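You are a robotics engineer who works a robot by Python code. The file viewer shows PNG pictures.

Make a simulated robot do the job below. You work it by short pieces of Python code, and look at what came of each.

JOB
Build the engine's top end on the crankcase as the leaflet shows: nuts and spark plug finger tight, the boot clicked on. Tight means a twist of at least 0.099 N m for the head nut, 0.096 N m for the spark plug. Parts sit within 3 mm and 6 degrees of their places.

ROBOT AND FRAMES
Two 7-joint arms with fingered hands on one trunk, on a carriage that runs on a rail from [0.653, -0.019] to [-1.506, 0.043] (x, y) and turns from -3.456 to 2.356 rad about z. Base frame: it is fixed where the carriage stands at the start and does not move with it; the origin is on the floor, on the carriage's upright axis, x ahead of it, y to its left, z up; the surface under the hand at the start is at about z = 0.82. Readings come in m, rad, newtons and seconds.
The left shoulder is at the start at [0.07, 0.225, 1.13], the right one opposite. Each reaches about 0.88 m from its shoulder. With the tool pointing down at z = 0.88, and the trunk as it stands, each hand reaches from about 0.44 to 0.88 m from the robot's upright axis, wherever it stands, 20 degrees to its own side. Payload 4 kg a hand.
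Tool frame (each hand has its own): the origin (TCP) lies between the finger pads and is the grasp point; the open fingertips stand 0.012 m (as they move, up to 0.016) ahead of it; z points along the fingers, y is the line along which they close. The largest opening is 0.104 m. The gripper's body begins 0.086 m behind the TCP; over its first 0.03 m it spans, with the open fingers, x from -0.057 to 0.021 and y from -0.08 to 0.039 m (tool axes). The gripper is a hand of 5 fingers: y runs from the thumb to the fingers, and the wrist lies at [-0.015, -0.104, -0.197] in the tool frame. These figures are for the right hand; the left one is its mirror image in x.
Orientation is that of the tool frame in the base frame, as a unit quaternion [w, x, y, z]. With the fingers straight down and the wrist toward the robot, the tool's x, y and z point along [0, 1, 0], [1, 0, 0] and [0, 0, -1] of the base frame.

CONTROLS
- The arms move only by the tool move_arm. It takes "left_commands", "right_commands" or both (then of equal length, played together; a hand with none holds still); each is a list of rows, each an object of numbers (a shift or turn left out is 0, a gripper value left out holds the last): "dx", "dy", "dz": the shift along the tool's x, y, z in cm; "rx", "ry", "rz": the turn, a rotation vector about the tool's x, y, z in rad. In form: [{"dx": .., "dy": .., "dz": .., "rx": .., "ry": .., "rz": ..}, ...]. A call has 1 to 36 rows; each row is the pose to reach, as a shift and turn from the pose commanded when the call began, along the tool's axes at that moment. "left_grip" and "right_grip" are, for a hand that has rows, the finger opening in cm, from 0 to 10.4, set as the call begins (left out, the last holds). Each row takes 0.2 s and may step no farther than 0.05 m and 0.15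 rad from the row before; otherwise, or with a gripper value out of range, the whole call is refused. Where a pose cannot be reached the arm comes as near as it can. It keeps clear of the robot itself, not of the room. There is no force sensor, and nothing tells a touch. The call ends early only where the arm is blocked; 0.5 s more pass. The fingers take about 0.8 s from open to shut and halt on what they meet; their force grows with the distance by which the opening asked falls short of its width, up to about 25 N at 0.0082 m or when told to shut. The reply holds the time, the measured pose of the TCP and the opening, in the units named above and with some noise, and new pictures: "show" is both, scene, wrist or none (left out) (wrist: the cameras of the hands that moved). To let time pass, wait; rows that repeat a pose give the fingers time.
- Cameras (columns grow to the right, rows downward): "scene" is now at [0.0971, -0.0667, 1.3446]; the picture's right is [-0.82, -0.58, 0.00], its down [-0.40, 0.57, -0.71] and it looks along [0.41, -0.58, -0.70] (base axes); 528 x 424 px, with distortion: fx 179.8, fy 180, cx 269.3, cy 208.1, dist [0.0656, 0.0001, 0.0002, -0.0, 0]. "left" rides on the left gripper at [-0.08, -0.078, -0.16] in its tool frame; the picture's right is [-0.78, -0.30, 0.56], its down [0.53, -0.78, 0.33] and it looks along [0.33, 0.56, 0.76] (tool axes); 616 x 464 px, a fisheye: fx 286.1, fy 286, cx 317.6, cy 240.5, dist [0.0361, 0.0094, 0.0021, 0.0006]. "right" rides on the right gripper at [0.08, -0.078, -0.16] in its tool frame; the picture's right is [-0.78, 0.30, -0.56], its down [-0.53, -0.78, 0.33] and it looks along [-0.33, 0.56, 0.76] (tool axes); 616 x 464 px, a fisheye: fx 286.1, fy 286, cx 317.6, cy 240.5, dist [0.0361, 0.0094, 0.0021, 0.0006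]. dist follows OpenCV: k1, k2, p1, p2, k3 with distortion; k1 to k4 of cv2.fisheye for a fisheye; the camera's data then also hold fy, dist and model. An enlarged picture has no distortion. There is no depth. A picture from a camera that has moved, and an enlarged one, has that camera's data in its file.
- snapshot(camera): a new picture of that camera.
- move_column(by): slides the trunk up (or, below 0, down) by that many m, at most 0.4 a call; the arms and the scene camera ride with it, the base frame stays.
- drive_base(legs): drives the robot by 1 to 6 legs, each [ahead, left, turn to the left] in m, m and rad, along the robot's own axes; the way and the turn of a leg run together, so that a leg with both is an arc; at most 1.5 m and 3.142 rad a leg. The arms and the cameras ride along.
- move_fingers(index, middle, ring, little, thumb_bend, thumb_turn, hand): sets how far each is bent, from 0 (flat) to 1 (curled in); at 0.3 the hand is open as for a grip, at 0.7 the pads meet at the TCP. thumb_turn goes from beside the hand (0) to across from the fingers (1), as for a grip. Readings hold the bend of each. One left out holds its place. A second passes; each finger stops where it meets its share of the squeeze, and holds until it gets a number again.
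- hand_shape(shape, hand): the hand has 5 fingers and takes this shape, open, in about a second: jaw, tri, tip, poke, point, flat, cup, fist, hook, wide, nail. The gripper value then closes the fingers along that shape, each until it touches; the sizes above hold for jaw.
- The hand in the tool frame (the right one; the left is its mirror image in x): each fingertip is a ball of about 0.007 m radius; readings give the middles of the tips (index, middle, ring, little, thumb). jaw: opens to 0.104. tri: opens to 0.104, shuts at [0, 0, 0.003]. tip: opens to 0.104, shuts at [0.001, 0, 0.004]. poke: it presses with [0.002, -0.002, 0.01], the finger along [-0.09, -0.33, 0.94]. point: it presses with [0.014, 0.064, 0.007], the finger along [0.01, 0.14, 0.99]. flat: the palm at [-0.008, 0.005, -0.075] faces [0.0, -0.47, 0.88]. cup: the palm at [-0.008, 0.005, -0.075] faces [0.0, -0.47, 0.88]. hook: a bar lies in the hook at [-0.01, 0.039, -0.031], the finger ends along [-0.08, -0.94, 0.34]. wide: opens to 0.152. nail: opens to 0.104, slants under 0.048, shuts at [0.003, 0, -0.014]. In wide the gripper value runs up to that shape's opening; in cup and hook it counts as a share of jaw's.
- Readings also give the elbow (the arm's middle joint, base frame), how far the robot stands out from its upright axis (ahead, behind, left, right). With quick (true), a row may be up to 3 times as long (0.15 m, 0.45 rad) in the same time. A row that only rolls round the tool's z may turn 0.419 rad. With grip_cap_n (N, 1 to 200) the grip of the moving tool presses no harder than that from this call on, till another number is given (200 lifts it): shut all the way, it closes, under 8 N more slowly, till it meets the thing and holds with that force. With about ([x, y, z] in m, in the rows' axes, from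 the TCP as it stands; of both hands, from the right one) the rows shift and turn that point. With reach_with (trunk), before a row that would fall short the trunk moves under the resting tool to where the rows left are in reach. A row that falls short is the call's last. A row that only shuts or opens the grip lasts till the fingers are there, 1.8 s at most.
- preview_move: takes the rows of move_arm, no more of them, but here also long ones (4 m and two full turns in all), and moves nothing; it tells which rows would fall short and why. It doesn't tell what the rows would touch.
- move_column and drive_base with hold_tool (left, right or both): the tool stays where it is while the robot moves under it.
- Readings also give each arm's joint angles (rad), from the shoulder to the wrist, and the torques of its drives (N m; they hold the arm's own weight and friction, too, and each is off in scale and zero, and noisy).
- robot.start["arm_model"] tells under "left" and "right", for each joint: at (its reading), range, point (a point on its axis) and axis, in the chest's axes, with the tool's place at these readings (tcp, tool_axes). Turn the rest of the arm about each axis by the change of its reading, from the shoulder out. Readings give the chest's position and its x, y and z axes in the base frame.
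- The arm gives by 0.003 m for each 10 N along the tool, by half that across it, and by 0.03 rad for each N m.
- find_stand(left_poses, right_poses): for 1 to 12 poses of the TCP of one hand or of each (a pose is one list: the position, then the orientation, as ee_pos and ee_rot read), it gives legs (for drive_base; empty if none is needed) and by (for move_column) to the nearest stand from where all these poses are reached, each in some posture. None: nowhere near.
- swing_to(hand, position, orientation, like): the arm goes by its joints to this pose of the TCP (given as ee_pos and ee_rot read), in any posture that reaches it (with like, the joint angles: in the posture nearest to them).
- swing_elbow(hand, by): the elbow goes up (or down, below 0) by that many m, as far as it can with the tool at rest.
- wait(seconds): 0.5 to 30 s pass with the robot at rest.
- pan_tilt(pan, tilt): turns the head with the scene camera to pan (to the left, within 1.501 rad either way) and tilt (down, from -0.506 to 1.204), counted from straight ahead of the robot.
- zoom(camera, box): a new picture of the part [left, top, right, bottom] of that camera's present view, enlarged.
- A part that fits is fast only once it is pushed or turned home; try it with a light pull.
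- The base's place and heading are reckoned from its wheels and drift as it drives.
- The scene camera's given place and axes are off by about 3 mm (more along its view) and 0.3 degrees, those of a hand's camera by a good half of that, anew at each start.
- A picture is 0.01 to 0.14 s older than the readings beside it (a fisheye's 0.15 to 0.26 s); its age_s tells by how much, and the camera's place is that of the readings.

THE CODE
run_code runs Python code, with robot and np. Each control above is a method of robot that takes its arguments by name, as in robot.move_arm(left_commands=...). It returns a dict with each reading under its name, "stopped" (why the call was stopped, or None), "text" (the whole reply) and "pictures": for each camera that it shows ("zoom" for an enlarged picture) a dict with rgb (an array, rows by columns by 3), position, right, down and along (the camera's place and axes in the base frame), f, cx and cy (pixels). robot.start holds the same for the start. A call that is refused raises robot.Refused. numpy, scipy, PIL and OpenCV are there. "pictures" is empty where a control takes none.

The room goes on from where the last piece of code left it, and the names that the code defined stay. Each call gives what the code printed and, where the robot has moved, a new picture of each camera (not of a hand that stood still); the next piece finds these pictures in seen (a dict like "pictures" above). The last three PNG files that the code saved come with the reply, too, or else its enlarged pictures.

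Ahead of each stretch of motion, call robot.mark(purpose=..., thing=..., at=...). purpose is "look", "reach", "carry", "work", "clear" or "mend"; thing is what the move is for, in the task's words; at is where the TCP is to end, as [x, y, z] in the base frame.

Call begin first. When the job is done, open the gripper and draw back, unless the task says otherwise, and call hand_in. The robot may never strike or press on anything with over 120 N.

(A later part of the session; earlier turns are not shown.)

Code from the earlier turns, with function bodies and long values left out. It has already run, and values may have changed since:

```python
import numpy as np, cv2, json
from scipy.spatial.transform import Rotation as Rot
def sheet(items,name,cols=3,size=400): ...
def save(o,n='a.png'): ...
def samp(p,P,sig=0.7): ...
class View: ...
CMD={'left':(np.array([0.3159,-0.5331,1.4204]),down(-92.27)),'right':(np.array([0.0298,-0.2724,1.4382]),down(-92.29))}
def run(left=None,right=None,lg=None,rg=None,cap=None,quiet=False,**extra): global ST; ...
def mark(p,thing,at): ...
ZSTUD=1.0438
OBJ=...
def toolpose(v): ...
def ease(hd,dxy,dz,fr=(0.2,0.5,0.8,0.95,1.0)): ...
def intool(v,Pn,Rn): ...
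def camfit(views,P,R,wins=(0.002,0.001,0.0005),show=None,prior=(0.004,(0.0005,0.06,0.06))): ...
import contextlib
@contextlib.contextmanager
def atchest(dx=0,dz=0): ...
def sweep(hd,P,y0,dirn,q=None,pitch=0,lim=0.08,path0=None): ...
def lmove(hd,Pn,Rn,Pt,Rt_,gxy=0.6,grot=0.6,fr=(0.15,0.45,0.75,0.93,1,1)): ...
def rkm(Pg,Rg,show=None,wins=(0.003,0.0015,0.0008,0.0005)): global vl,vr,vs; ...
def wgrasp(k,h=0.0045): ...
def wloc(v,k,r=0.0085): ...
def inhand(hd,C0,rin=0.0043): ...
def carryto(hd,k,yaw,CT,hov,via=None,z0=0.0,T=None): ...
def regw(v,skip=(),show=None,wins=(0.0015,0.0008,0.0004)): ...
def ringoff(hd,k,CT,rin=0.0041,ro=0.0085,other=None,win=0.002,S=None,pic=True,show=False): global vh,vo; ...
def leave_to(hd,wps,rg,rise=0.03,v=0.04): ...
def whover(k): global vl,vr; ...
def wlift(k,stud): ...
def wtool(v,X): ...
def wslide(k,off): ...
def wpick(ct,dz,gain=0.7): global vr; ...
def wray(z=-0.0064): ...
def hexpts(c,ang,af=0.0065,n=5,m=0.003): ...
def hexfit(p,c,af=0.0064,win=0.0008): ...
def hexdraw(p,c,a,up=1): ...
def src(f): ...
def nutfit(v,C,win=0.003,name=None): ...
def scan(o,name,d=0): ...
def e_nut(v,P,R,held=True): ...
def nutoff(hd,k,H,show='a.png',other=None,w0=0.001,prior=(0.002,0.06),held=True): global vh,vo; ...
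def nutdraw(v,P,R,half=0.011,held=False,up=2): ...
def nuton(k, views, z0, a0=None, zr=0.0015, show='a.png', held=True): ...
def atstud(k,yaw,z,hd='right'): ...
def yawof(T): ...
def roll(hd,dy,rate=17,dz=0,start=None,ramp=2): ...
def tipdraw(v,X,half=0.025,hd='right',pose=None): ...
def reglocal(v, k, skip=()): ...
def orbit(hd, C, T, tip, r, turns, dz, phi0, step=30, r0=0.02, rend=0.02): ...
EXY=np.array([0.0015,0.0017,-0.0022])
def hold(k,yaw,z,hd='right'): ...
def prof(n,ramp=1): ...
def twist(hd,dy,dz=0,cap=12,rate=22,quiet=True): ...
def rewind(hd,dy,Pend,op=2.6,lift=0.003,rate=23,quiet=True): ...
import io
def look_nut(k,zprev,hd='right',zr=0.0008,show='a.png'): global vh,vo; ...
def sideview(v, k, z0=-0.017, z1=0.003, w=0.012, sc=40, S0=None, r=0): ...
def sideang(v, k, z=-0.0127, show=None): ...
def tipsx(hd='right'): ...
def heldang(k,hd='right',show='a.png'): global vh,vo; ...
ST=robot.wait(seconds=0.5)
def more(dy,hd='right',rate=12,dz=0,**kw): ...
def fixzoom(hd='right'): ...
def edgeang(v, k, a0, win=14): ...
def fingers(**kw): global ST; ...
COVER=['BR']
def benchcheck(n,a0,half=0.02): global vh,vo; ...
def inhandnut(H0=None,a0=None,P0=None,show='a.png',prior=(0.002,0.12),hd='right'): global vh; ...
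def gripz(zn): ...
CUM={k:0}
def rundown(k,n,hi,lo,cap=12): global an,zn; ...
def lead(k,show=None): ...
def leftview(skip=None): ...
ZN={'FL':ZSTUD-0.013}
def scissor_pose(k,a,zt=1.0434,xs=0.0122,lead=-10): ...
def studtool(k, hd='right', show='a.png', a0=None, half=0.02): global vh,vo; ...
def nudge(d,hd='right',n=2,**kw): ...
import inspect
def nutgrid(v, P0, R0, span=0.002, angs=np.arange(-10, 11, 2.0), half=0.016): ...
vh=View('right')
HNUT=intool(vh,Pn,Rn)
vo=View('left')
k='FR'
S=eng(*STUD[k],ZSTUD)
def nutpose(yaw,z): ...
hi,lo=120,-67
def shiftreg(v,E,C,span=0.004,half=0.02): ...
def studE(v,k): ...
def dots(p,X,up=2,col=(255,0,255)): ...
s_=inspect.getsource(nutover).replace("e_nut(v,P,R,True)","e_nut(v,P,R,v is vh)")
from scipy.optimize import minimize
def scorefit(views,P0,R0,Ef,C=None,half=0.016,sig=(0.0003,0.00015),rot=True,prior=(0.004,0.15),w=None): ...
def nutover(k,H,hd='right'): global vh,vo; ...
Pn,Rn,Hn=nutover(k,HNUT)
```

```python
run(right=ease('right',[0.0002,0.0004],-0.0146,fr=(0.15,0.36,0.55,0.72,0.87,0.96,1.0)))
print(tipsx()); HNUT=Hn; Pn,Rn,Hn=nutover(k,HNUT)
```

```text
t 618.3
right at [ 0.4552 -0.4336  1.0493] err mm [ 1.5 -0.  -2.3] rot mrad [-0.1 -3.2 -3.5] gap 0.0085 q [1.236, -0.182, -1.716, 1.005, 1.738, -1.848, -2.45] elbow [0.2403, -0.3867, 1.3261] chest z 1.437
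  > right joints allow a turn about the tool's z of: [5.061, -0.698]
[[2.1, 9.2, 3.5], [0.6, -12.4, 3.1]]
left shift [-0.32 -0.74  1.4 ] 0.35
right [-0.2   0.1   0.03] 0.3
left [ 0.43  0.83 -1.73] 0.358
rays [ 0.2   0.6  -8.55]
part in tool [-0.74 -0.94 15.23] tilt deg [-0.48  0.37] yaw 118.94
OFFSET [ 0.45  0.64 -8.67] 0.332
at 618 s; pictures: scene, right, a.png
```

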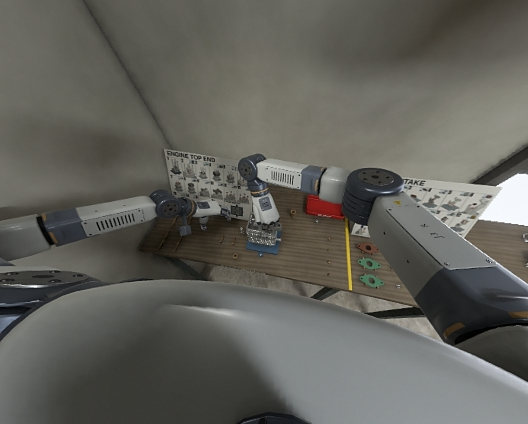

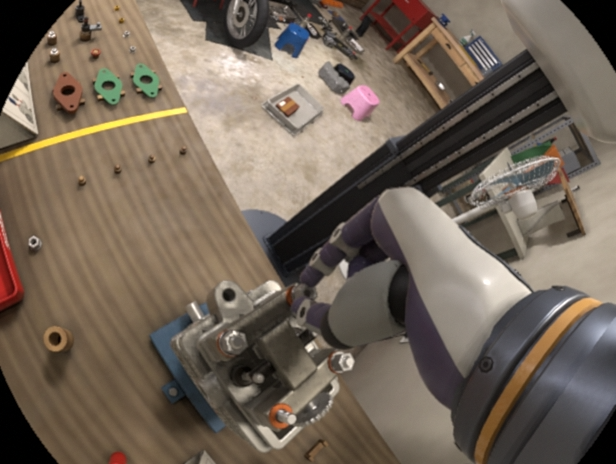

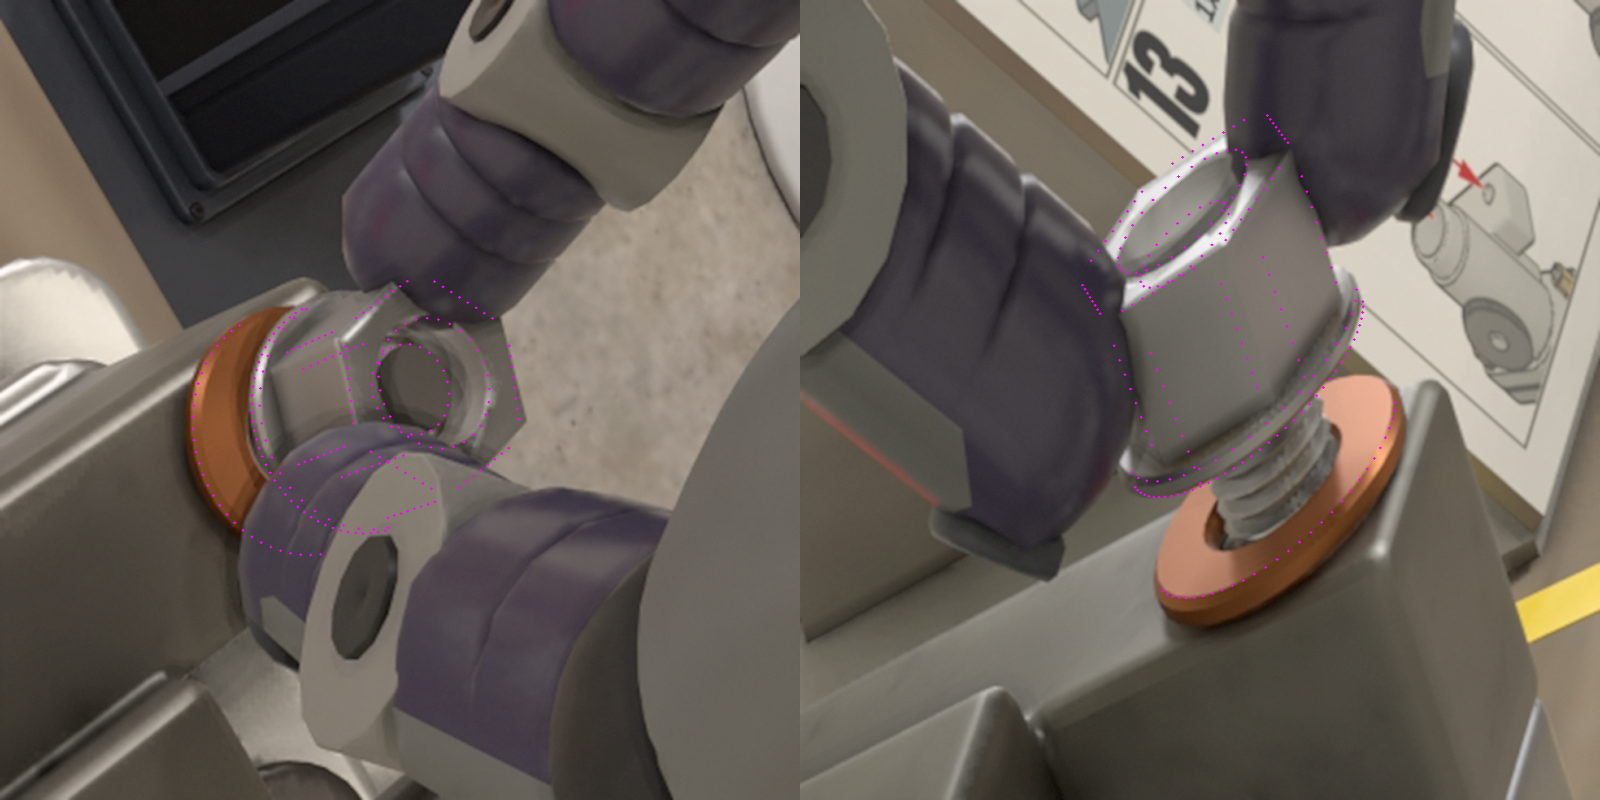

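```python
mark('work','head nut',CMD['right'][0]+EXY)
zn=ZSTUD-0.0083; ZN[k]=zn
ok=twist('right',lo-hi,dz=-0.0018,cap=10)
tp=np.array(tipsx()); print(np.linalg.norm(tp[0]-tp[1]))
if ok and np.linalg.norm(tp[0]-tp[1])>19.5:
    rewind('right',hi-lo,hold(k,hi,gripz(zn-0.0006))[0],op=2.4,lift=0.0015)
    z1,a1=look_nut(k,zn-0.0005,zr=0.001); print((z1-ZSTUD)*1000,a1)
```

```text
twist to -67 t 621.2 gap 0.0085 tips [[0.8, 11.0, 3.6], [2.3, -12.3, 4.0]] tq [-0.07, -0.11, 0.06]
23.351659469939175
back to 120 t 624.7
nut FR grid 0.413 58.0 -9.0 fit [ 0.07  0.25 -9.01] angle 54.7 tilt [-1.   0.5]
    nut in tool [-0.15 -0.64  1.06] angle by hand cam 54.7
-9.005300711848907 54.69400277781225
at 625 s; pictures: scene, right, a.png
```

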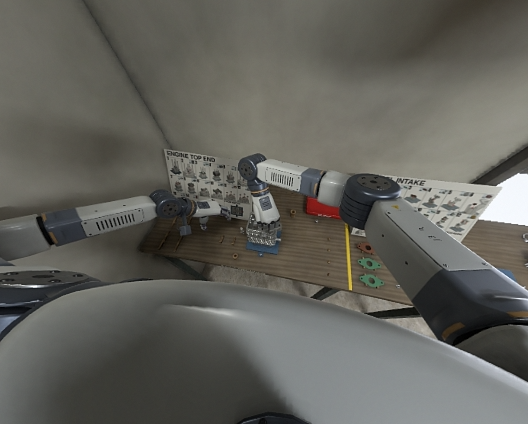

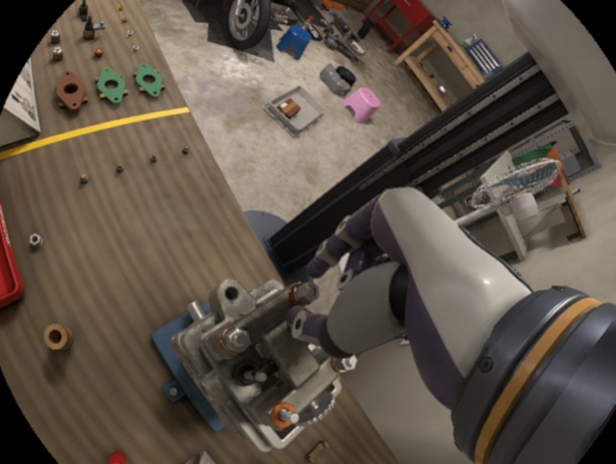

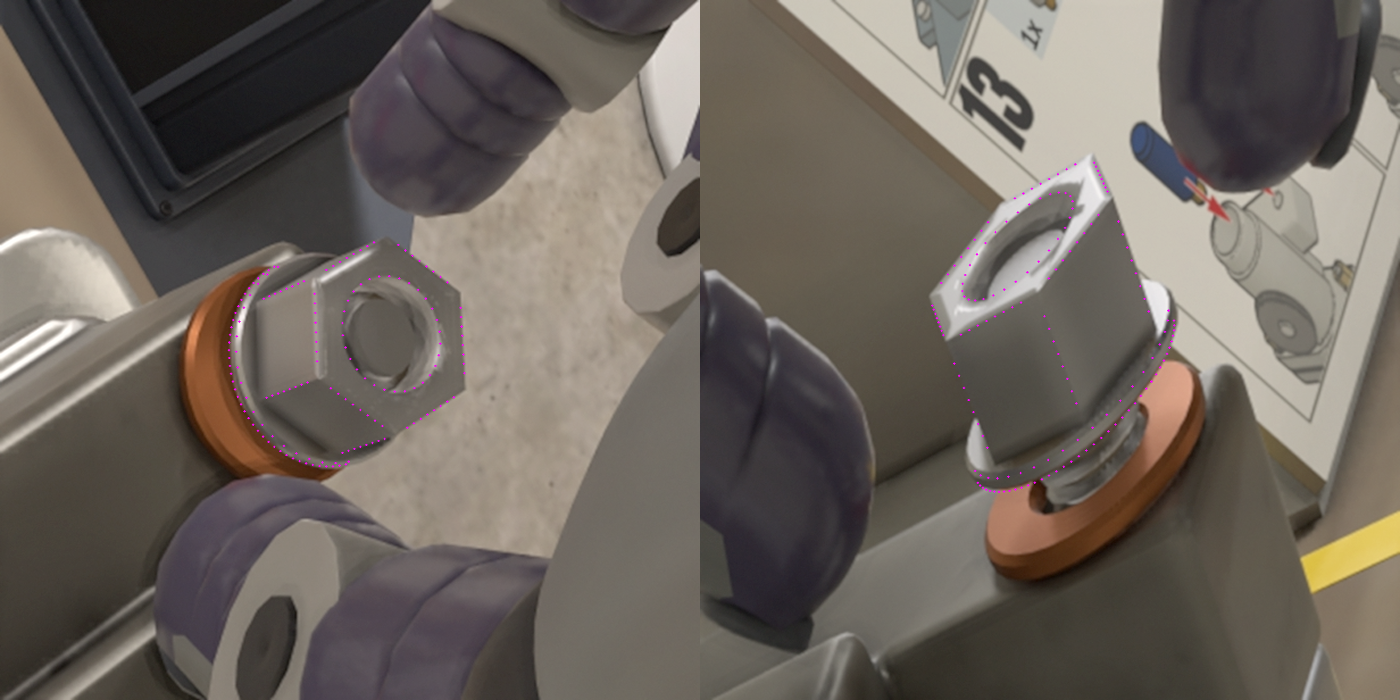

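```python
zn,an=z1,a1; CUM[k]=184.
print(rundown(k,3,hi,lo,cap=12),(zn-ZSTUD)*1000)
```

```text
twist to -67 t 628.4 gap 0.0077 tips [[1.2, 9.3, 4.5], [0.6, -12.8, 3.2]] tq [-0.43, 0.33, 0.1]
back to 120 t 631.7
nut FR grid 0.404 50.0 -9.73 fit [-0.18  0.18 -9.74] angle 47.8 tilt [-0.2  0.1]
    nut in tool [ 0.42 -1.08  0.91] angle by hand cam 47.6
    turned 187 in all 371 sank 0.73
twist to -67 t 635.1 gap 0.0097 tips [[0.8, 9.8, 3.7], [0.0, -12.0, 2.0]] tq [-0.59, 0.22, 0.07]
back to 120 t 638.4
nut FR grid 0.464 56.0 -10.46 fit [  0.02   0.1  -10.36] angle 53.6 tilt [-1.2  0.5]
    nut in tool [ 0.43 -1.43  0.28] angle by hand cam 56.9
    turned 174 in all 545 sank 0.62
twist to -67 t 641.9 gap 0.0076 tips [[3.4, 8.8, 3.1], [2.6, -12.4, 3.5]] tq [-0.28, 0.71, 0.24]
back to 120 t 645.2
nut FR grid 0.393 52.0 -10.89 fit [ -0.23   0.18 -10.96] angle 49.6 tilt [-0.2  0.2]
    nut in tool [ 1.24 -1.88  1.11] angle by hand cam 50.3
    turned 184 in all 729 sank 0.6
True -10.960309940411861
at 645 s; pictures: scene, a.png
```

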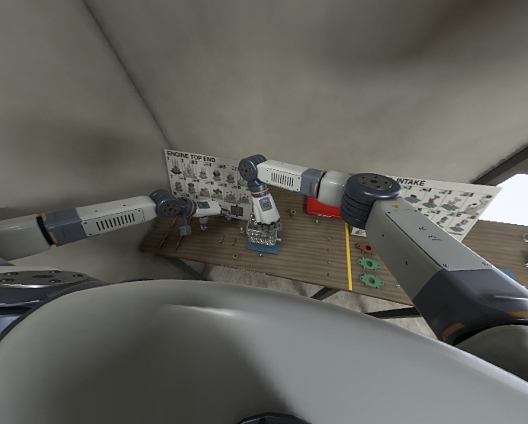

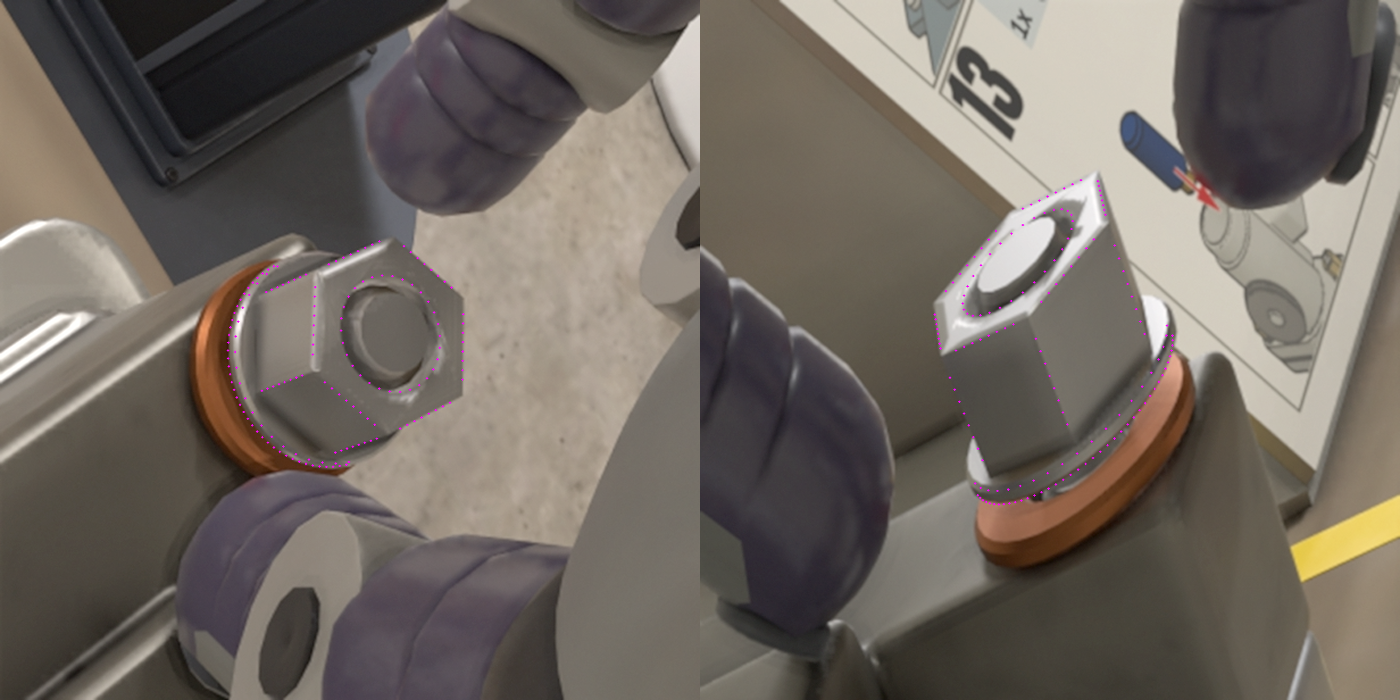

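```python
print(rundown(k,2,hi,lo,cap=12),(zn-ZSTUD)*1000)
```

```text
twist to -67 t 648.7 gap 0.0063 tips [[0.8, 9.3, 4.1], [0.0, -13.4, 2.7]] tq [-0.2, -0.08, 0.05]
back to 120 t 652.0
nut FR grid 0.401 56.0 -11.49 fit [ -0.04   0.19 -11.49] angle 52.8 tilt [-0.4  0.7]
    nut in tool [  6.53  -7.31 -13.66] angle by hand cam 1.3
    turned 177 in all 906 sank 0.53
twist to -67 t 655.3 gap 0.0068 tips [[4.1, 8.4, 5.0], [3.0, -13.0, 0.9]] tq [0.08, 0.29, 0.15]
back to 120 t 658.8
nut FR grid 0.405 0.0 -12.12 fit [ -0.15  -0.06 -12.19] angle 58.3 tilt [-0.4  0.7]
    nut in tool [ 0.99 -1.01  1.78] angle by hand cam 56.6
    turned 174 in all 1080 sank 0.7
True -12.192454482535808
at 659 s; pictures: scene, right, a.png
```

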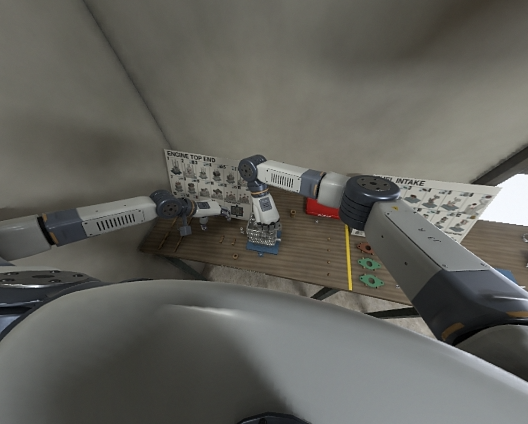

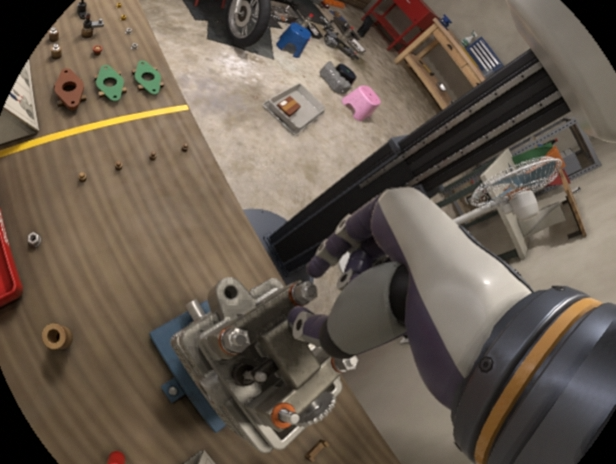

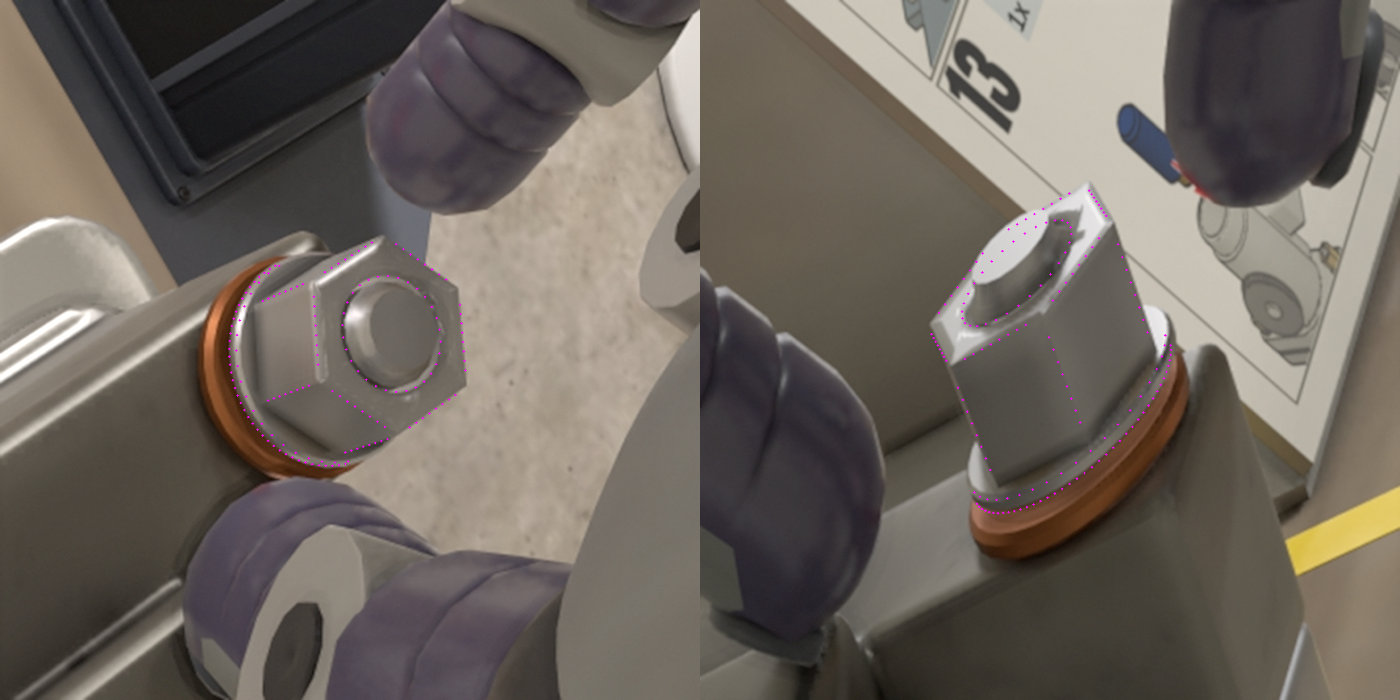

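```python
print(rundown(k,1,hi,lo,cap=12),(zn-ZSTUD)*1000)
save(sideview(vo,k,z0=-0.018,z1=0.003,w=0.013,r=0.008,sc=40),'b.png')
```

```text
twist to -67 t 662.5 gap 0.0055 tips [[0.7, 7.3, 3.8], [-0.6, -11.7, 3.3]] tq [-0.67, 0.16, 0.06]
grip not clean 19.1
False -12.192454482535808
at 662 s; pictures: scene, right, b.png
```

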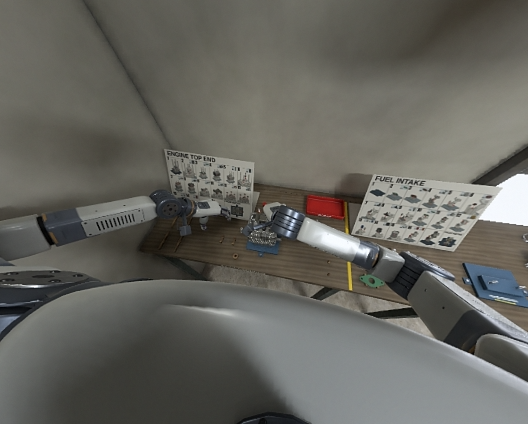

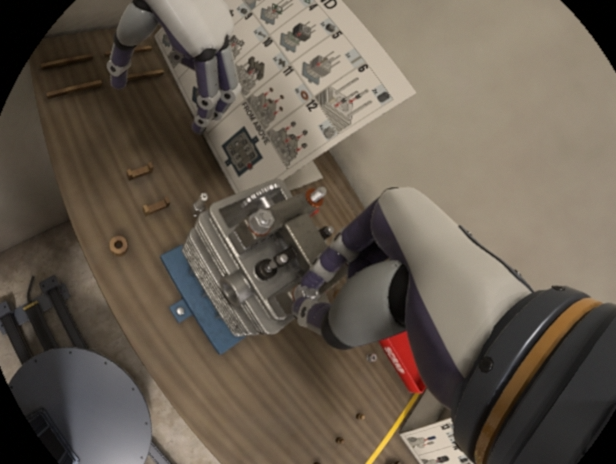

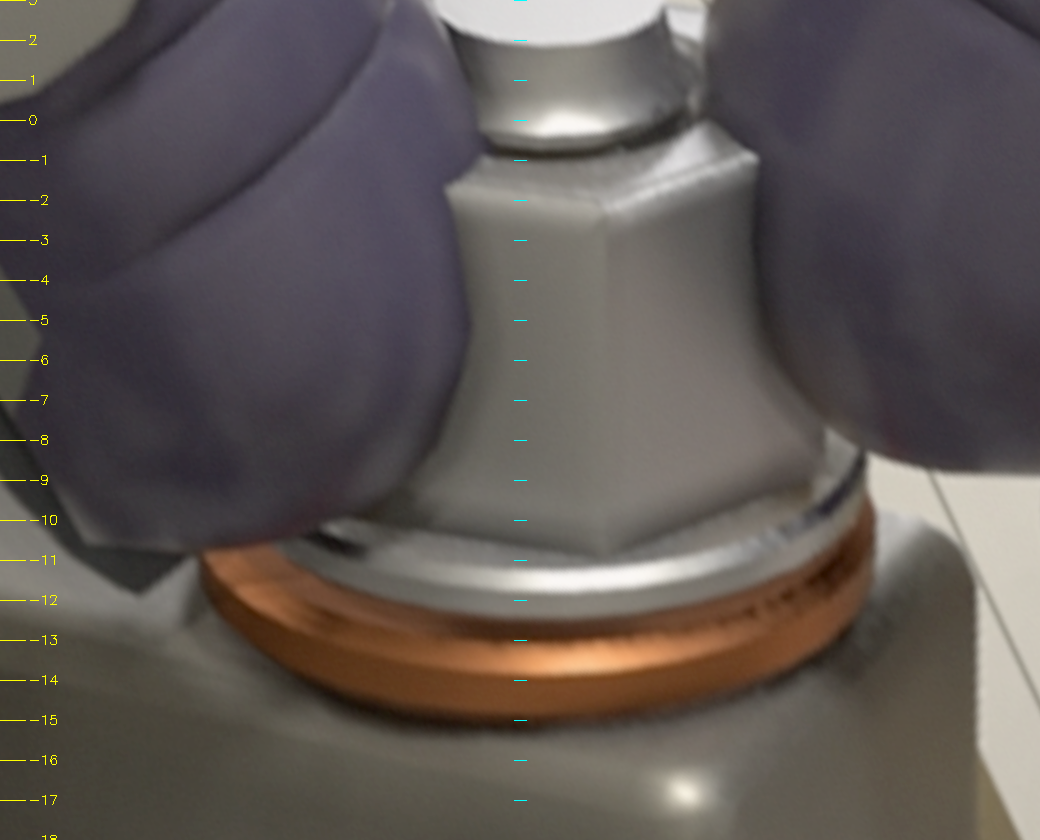

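```python
rewind('right',hi-lo,hold(k,hi,gripz(zn-0.0006))[0],op=2.4,lift=0.0015)
z1,a1=look_nut(k,zn-0.0006,zr=0.0005); tr=180; tr+=((an-tr-a1+30)%60-30); CUM[k]+=tr; zn,an=z1,a1; print(tr,CUM[k],(zn-ZSTUD)*1000)
save(sideview(vo,k,z0=-0.018,z1=0.003,w=0.013,r=0.008,sc=40),'b.png')
```

```text
back to 120 t 666.2
nut FR grid 0.407 0.0 -12.59 fit [  0.16  -0.03 -12.63] angle 0.0 tilt [-1.3  0.3]
    nut in tool [-0.07  0.56  5.15] angle by hand cam 59.4
178.24274856791456 1258.6627182654834 -12.631351707496963
at 666 s; pictures: scene, right, a.png, b.png
```

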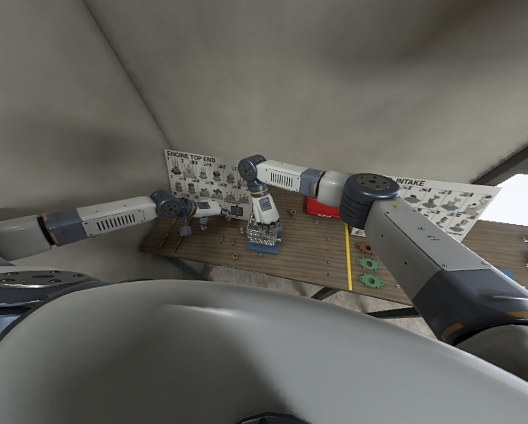

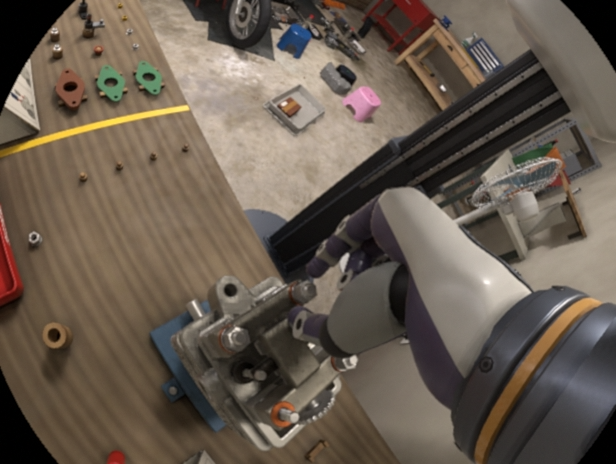

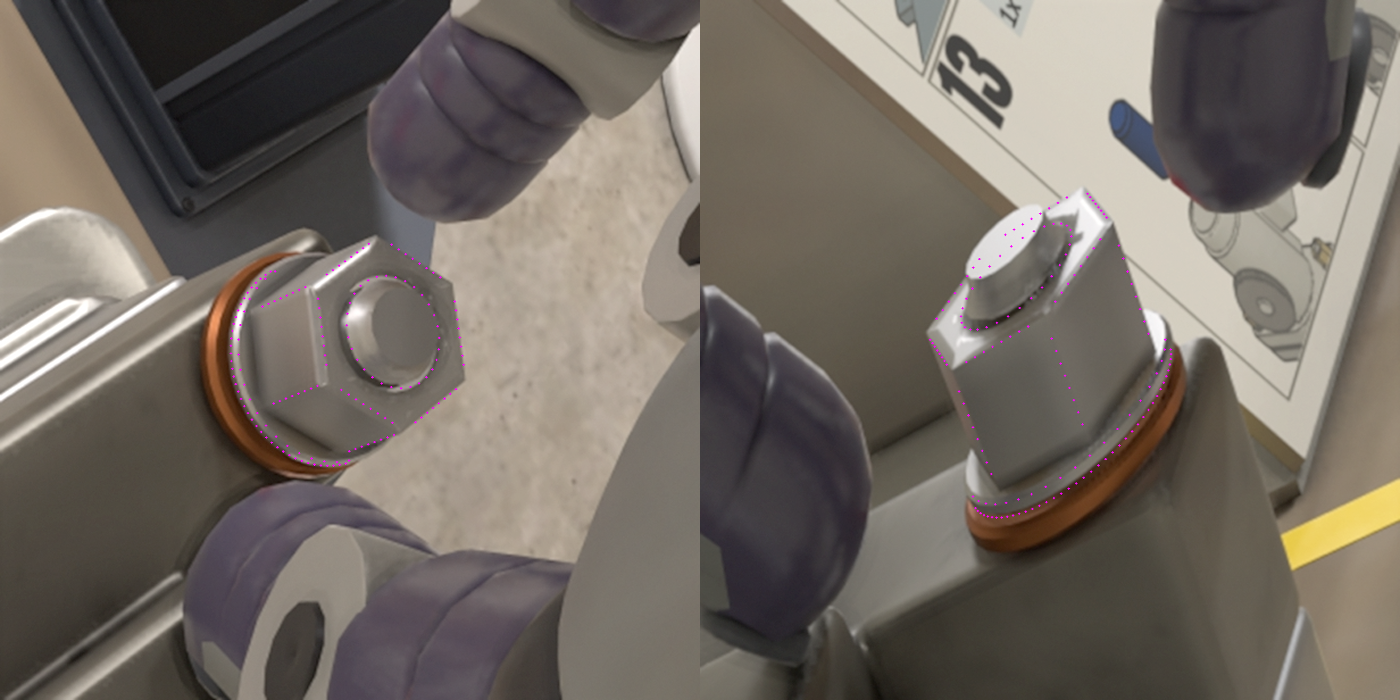

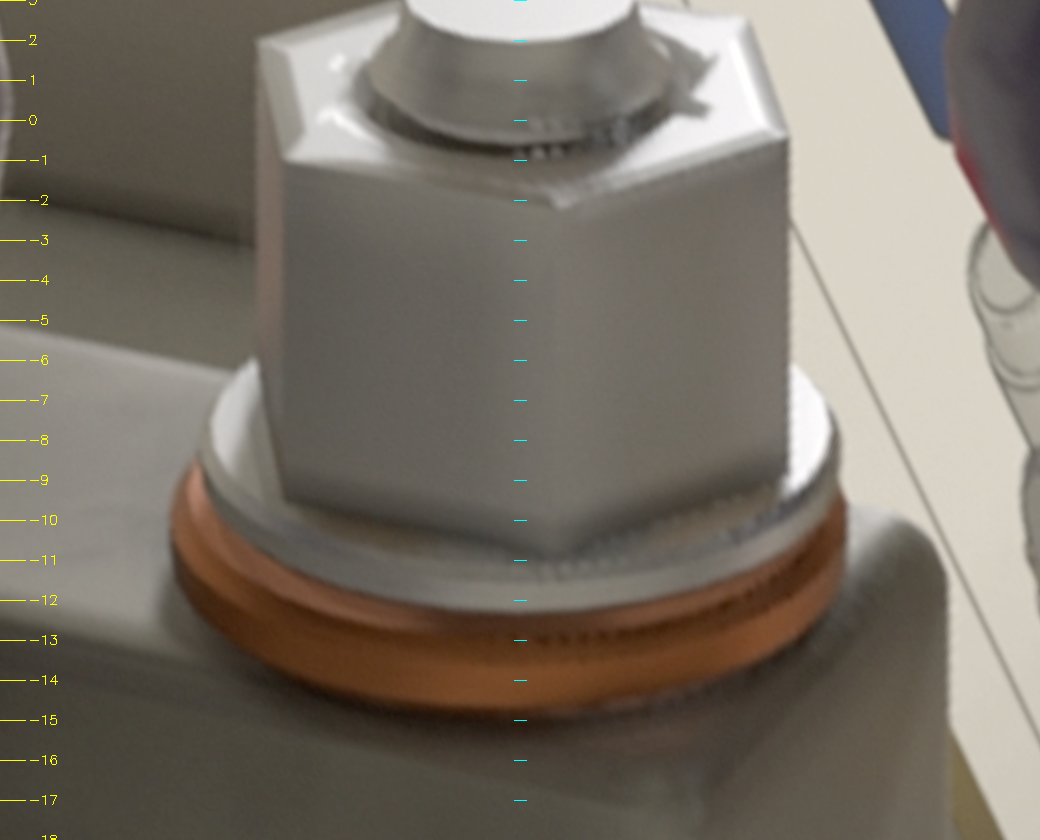

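```python
print(OBJ['bridge'],OBJ['adjust'],OBJ['railR'])
mark('work','head nut',CMD['right'][0]+EXY)
twist('right',-132,dz=0,cap=12); print(lead(k,'a.png'), ST['right_ee_pos'])
```

```text
('box', array([ 0.4851, -0.4633,  1.0266]), array([[ 0.9997,  0.025 ,  0.    ],
       [-0.025 ,  0.9997, -0.    ],
       [-0.    ,  0.    ,  1.    ]]), array([0.023, 0.013, 0.007])) ('box', array([ 0.4851, -0.4633,  1.0266]), array([[ 0.9997,  0.025 ,  0.    ],
       [-0.025 ,  0.9997, -0.    ],
       [-0.    ,  0.    ,  1.    ]]), array([0.004, 0.031, 0.007])) ('box', array([ 0.4551, -0.4626,  1.0186]), array([[ 0.9997,  0.025 ,  0.    ],
       [-0.025 ,  0.9997, -0.    ],
       [-0.    ,  0.    ,  1.    ]]), array([0.0087, 0.039 , 0.011 ]))
twist to -12 t 669.0 gap 0.0053 tips [[1.9, 8.5, 5.2], [-0.5, -12.4, 2.7]] tq [0.26, 0.33, 0.19]
   nut angle 3.0 0.31 side 5.0 0.23 hand leads by (mod 60) 15.0 stud in tool [-0.7 -0.6  2.1]
14.996640078562727 [0.4575, -0.4353, 1.0445]
at 669 s; pictures: scene, right, a.png
```

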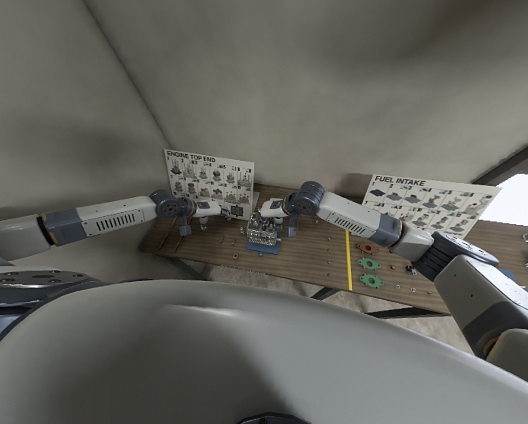

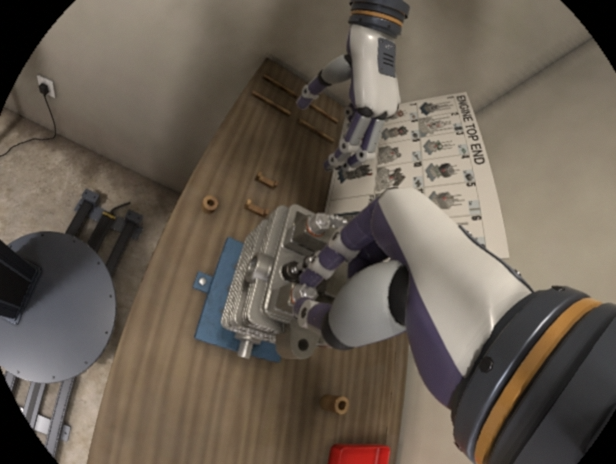

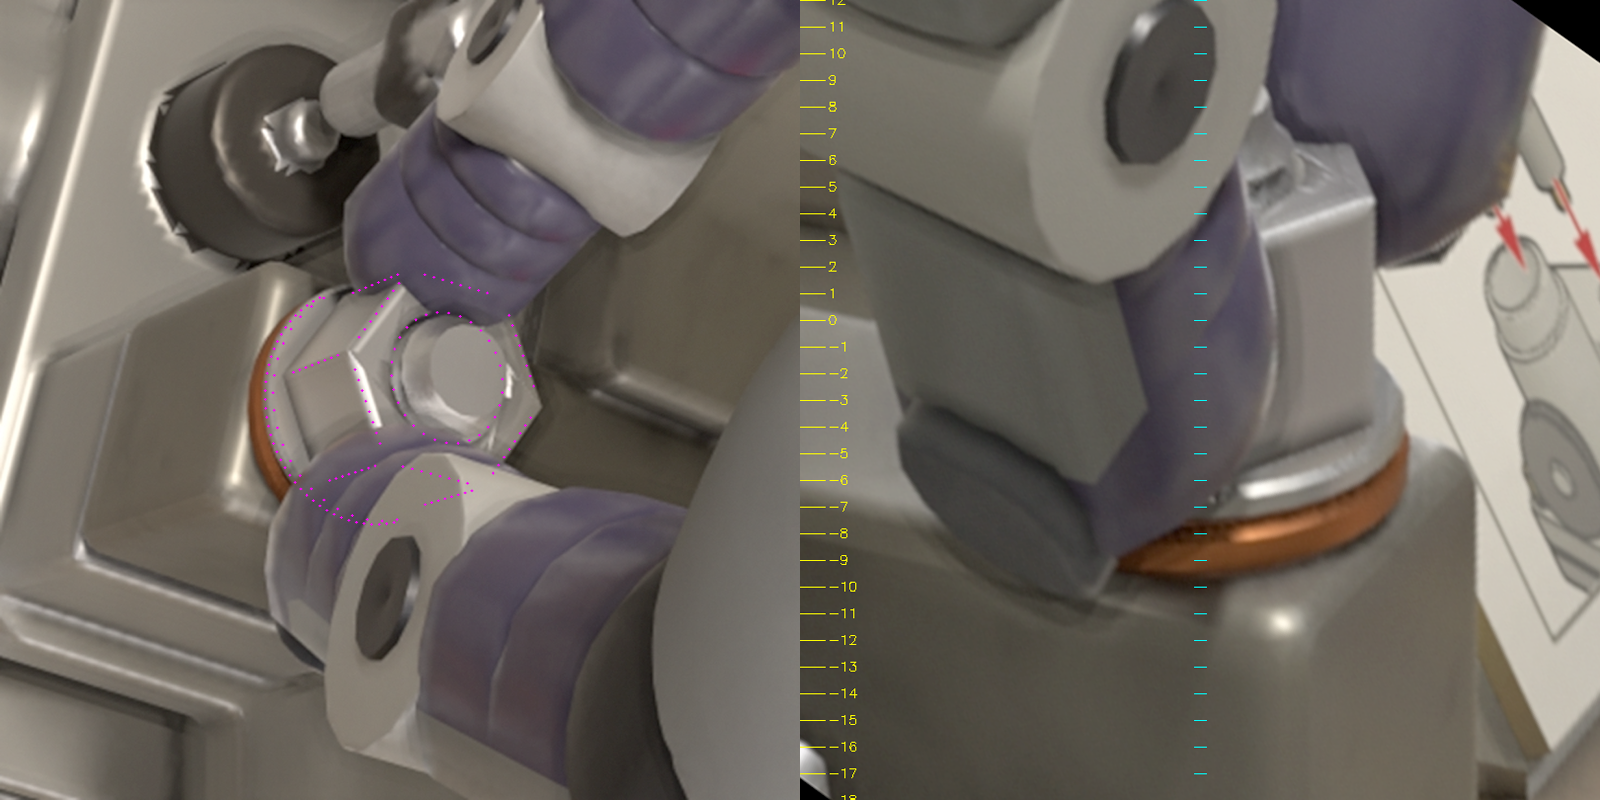

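```python
more(-18,rate=9); print(lead(k,'a.png'))
```

```text
yaw -30.0 t 670.0 gap 0.0056 tips [[1.9, 9.6, 5.7], [2.0, -12.0, 2.0]] hand off (tool) [0.3 1.  3.3] tq [0.37, 0.06, 0.17] bend [0.66, 1.0, 1.0, 1.0, 0.66, 1.0]
   nut angle 35.5 0.3 side 3.5 0.25 hand leads by (mod 60) 5.7 stud in tool [ 0.6 -1.   0.9]
5.49801280511528
at 670 s; pictures: scene, right, a.png
```

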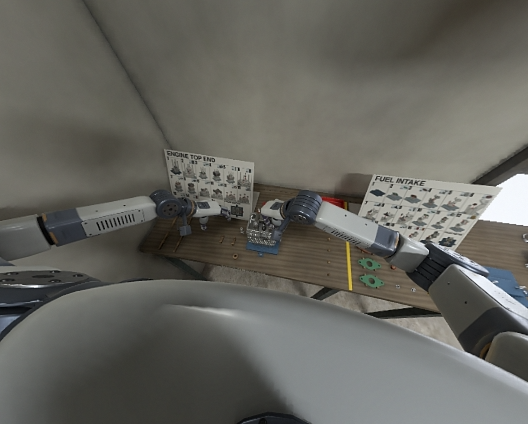

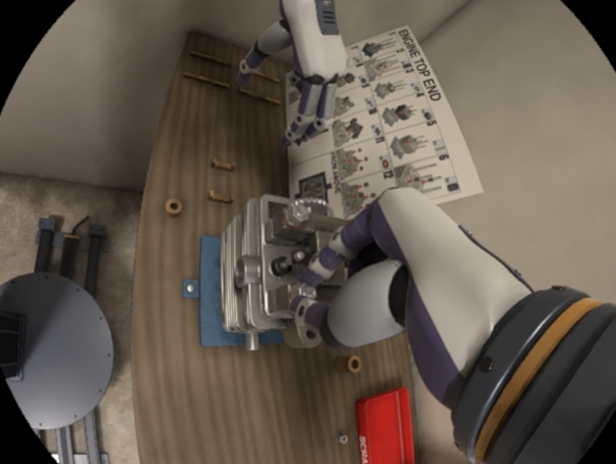

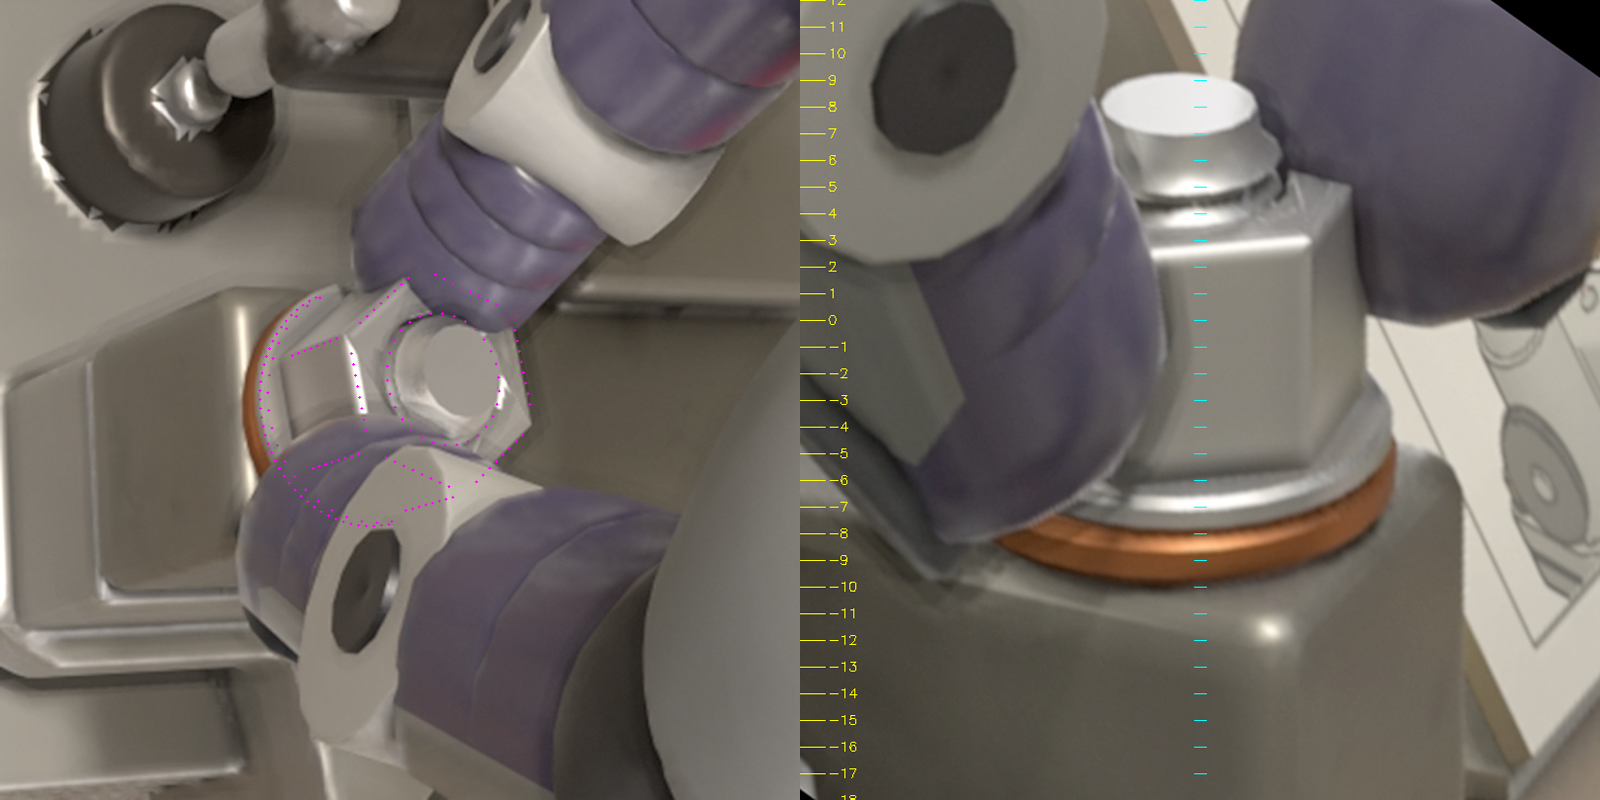

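```python
for i in range(3):
    more(-22,rate=11); L=lead(k,'a.png'); tp=np.array(tipsx())
    if L>13 or L<-8 or np.linalg.norm(tp[0]-tp[1])<18: break
```

```text
yaw -52.0 t 670.9 gap 0.0056 tips [[1.9, 9.6, 5.7], [2.0, -12.0, 2.0]] hand off (tool) [-0.1  1.6  2.1] tq [0.15, 0.49, 0.19] bend [0.66, 1.0, 1.0, 1.0, 0.66, 1.0]
   nut angle 8.5 0.28 side 5.0 0.24 hand leads by (mod 60) 0.7 stud in tool [ 0.6 -0.4  1.8]
yaw -74.0 t 671.8 gap 0.0052 tips [[1.4, 9.6, 4.9], [2.1, -12.2, 2.8]] hand off (tool) [ 0.7 -0.9  3.1] tq [-0.04, 0.37, 0.22] bend [0.66, 1.0, 1.0, 1.0, 0.66, 1.0]
   nut angle 32.0 0.24 side 50.0 0.25 hand leads by (mod 60) -14.2 stud in tool [ 0.3 -1.1  1.1]
at 672 s; pictures: scene, right, a.png
```

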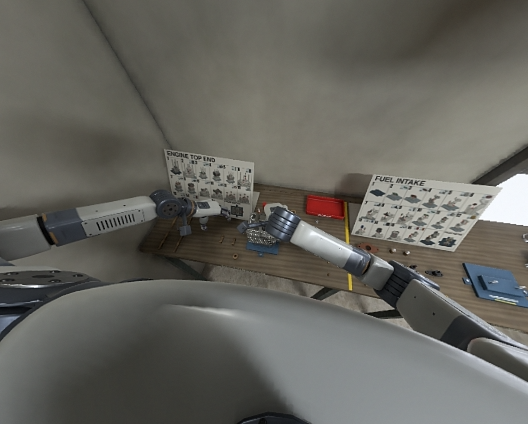

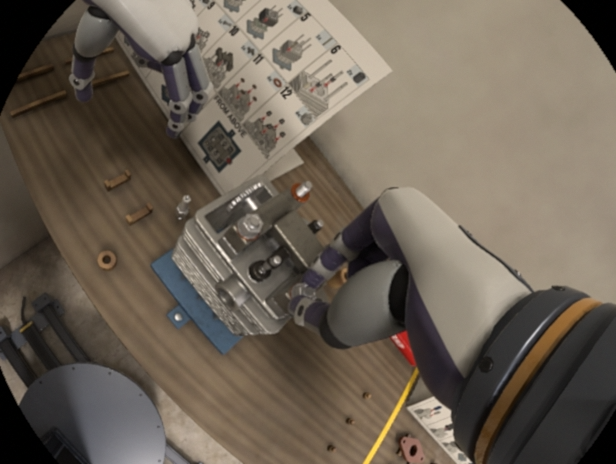

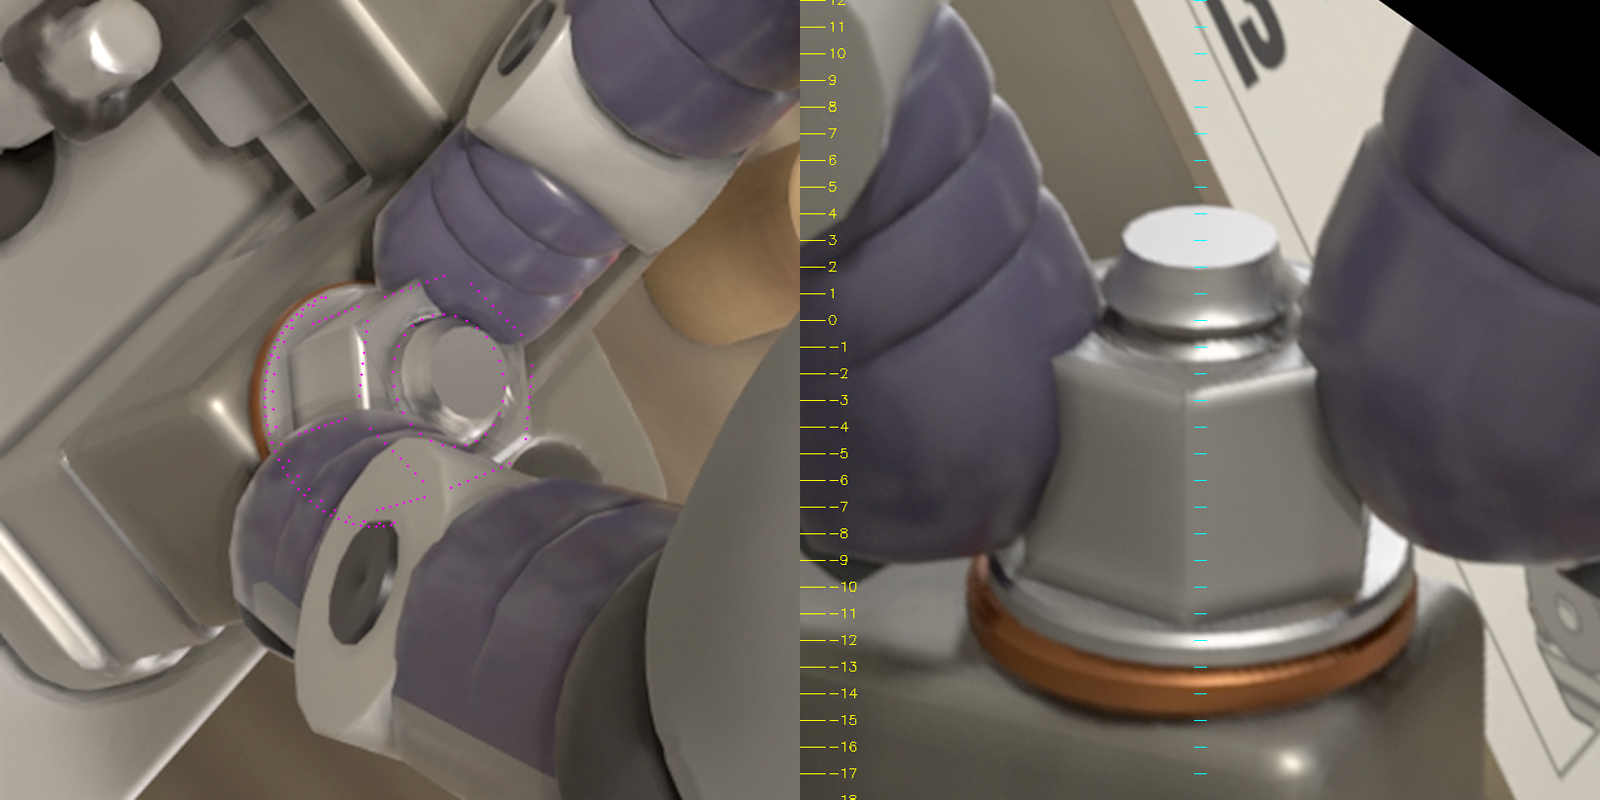

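```python
more(-22,rate=11); L=lead(k,'a.png'); print(edgeang(vo,k,34))
```

```text
yaw -96.0 t 672.7 gap 0.0053 tips [[1.0, 8.9, 5.0], [1.1, -12.8, 3.4]] hand off (tool) [ 0.8 -0.9  3.5] tq [-0.28, 0.2, 0.19] bend [0.67, 1.0, 1.0, 1.0, 0.66, 1.0]
   nut angle 30.0 0.23 side 23.5 0.2 hand leads by (mod 60) 6.1 stud in tool [-0.9 -0.7  2. ]
(np.float64(29.0), 9.0)
at 673 s; pictures: scene, right, a.png
```

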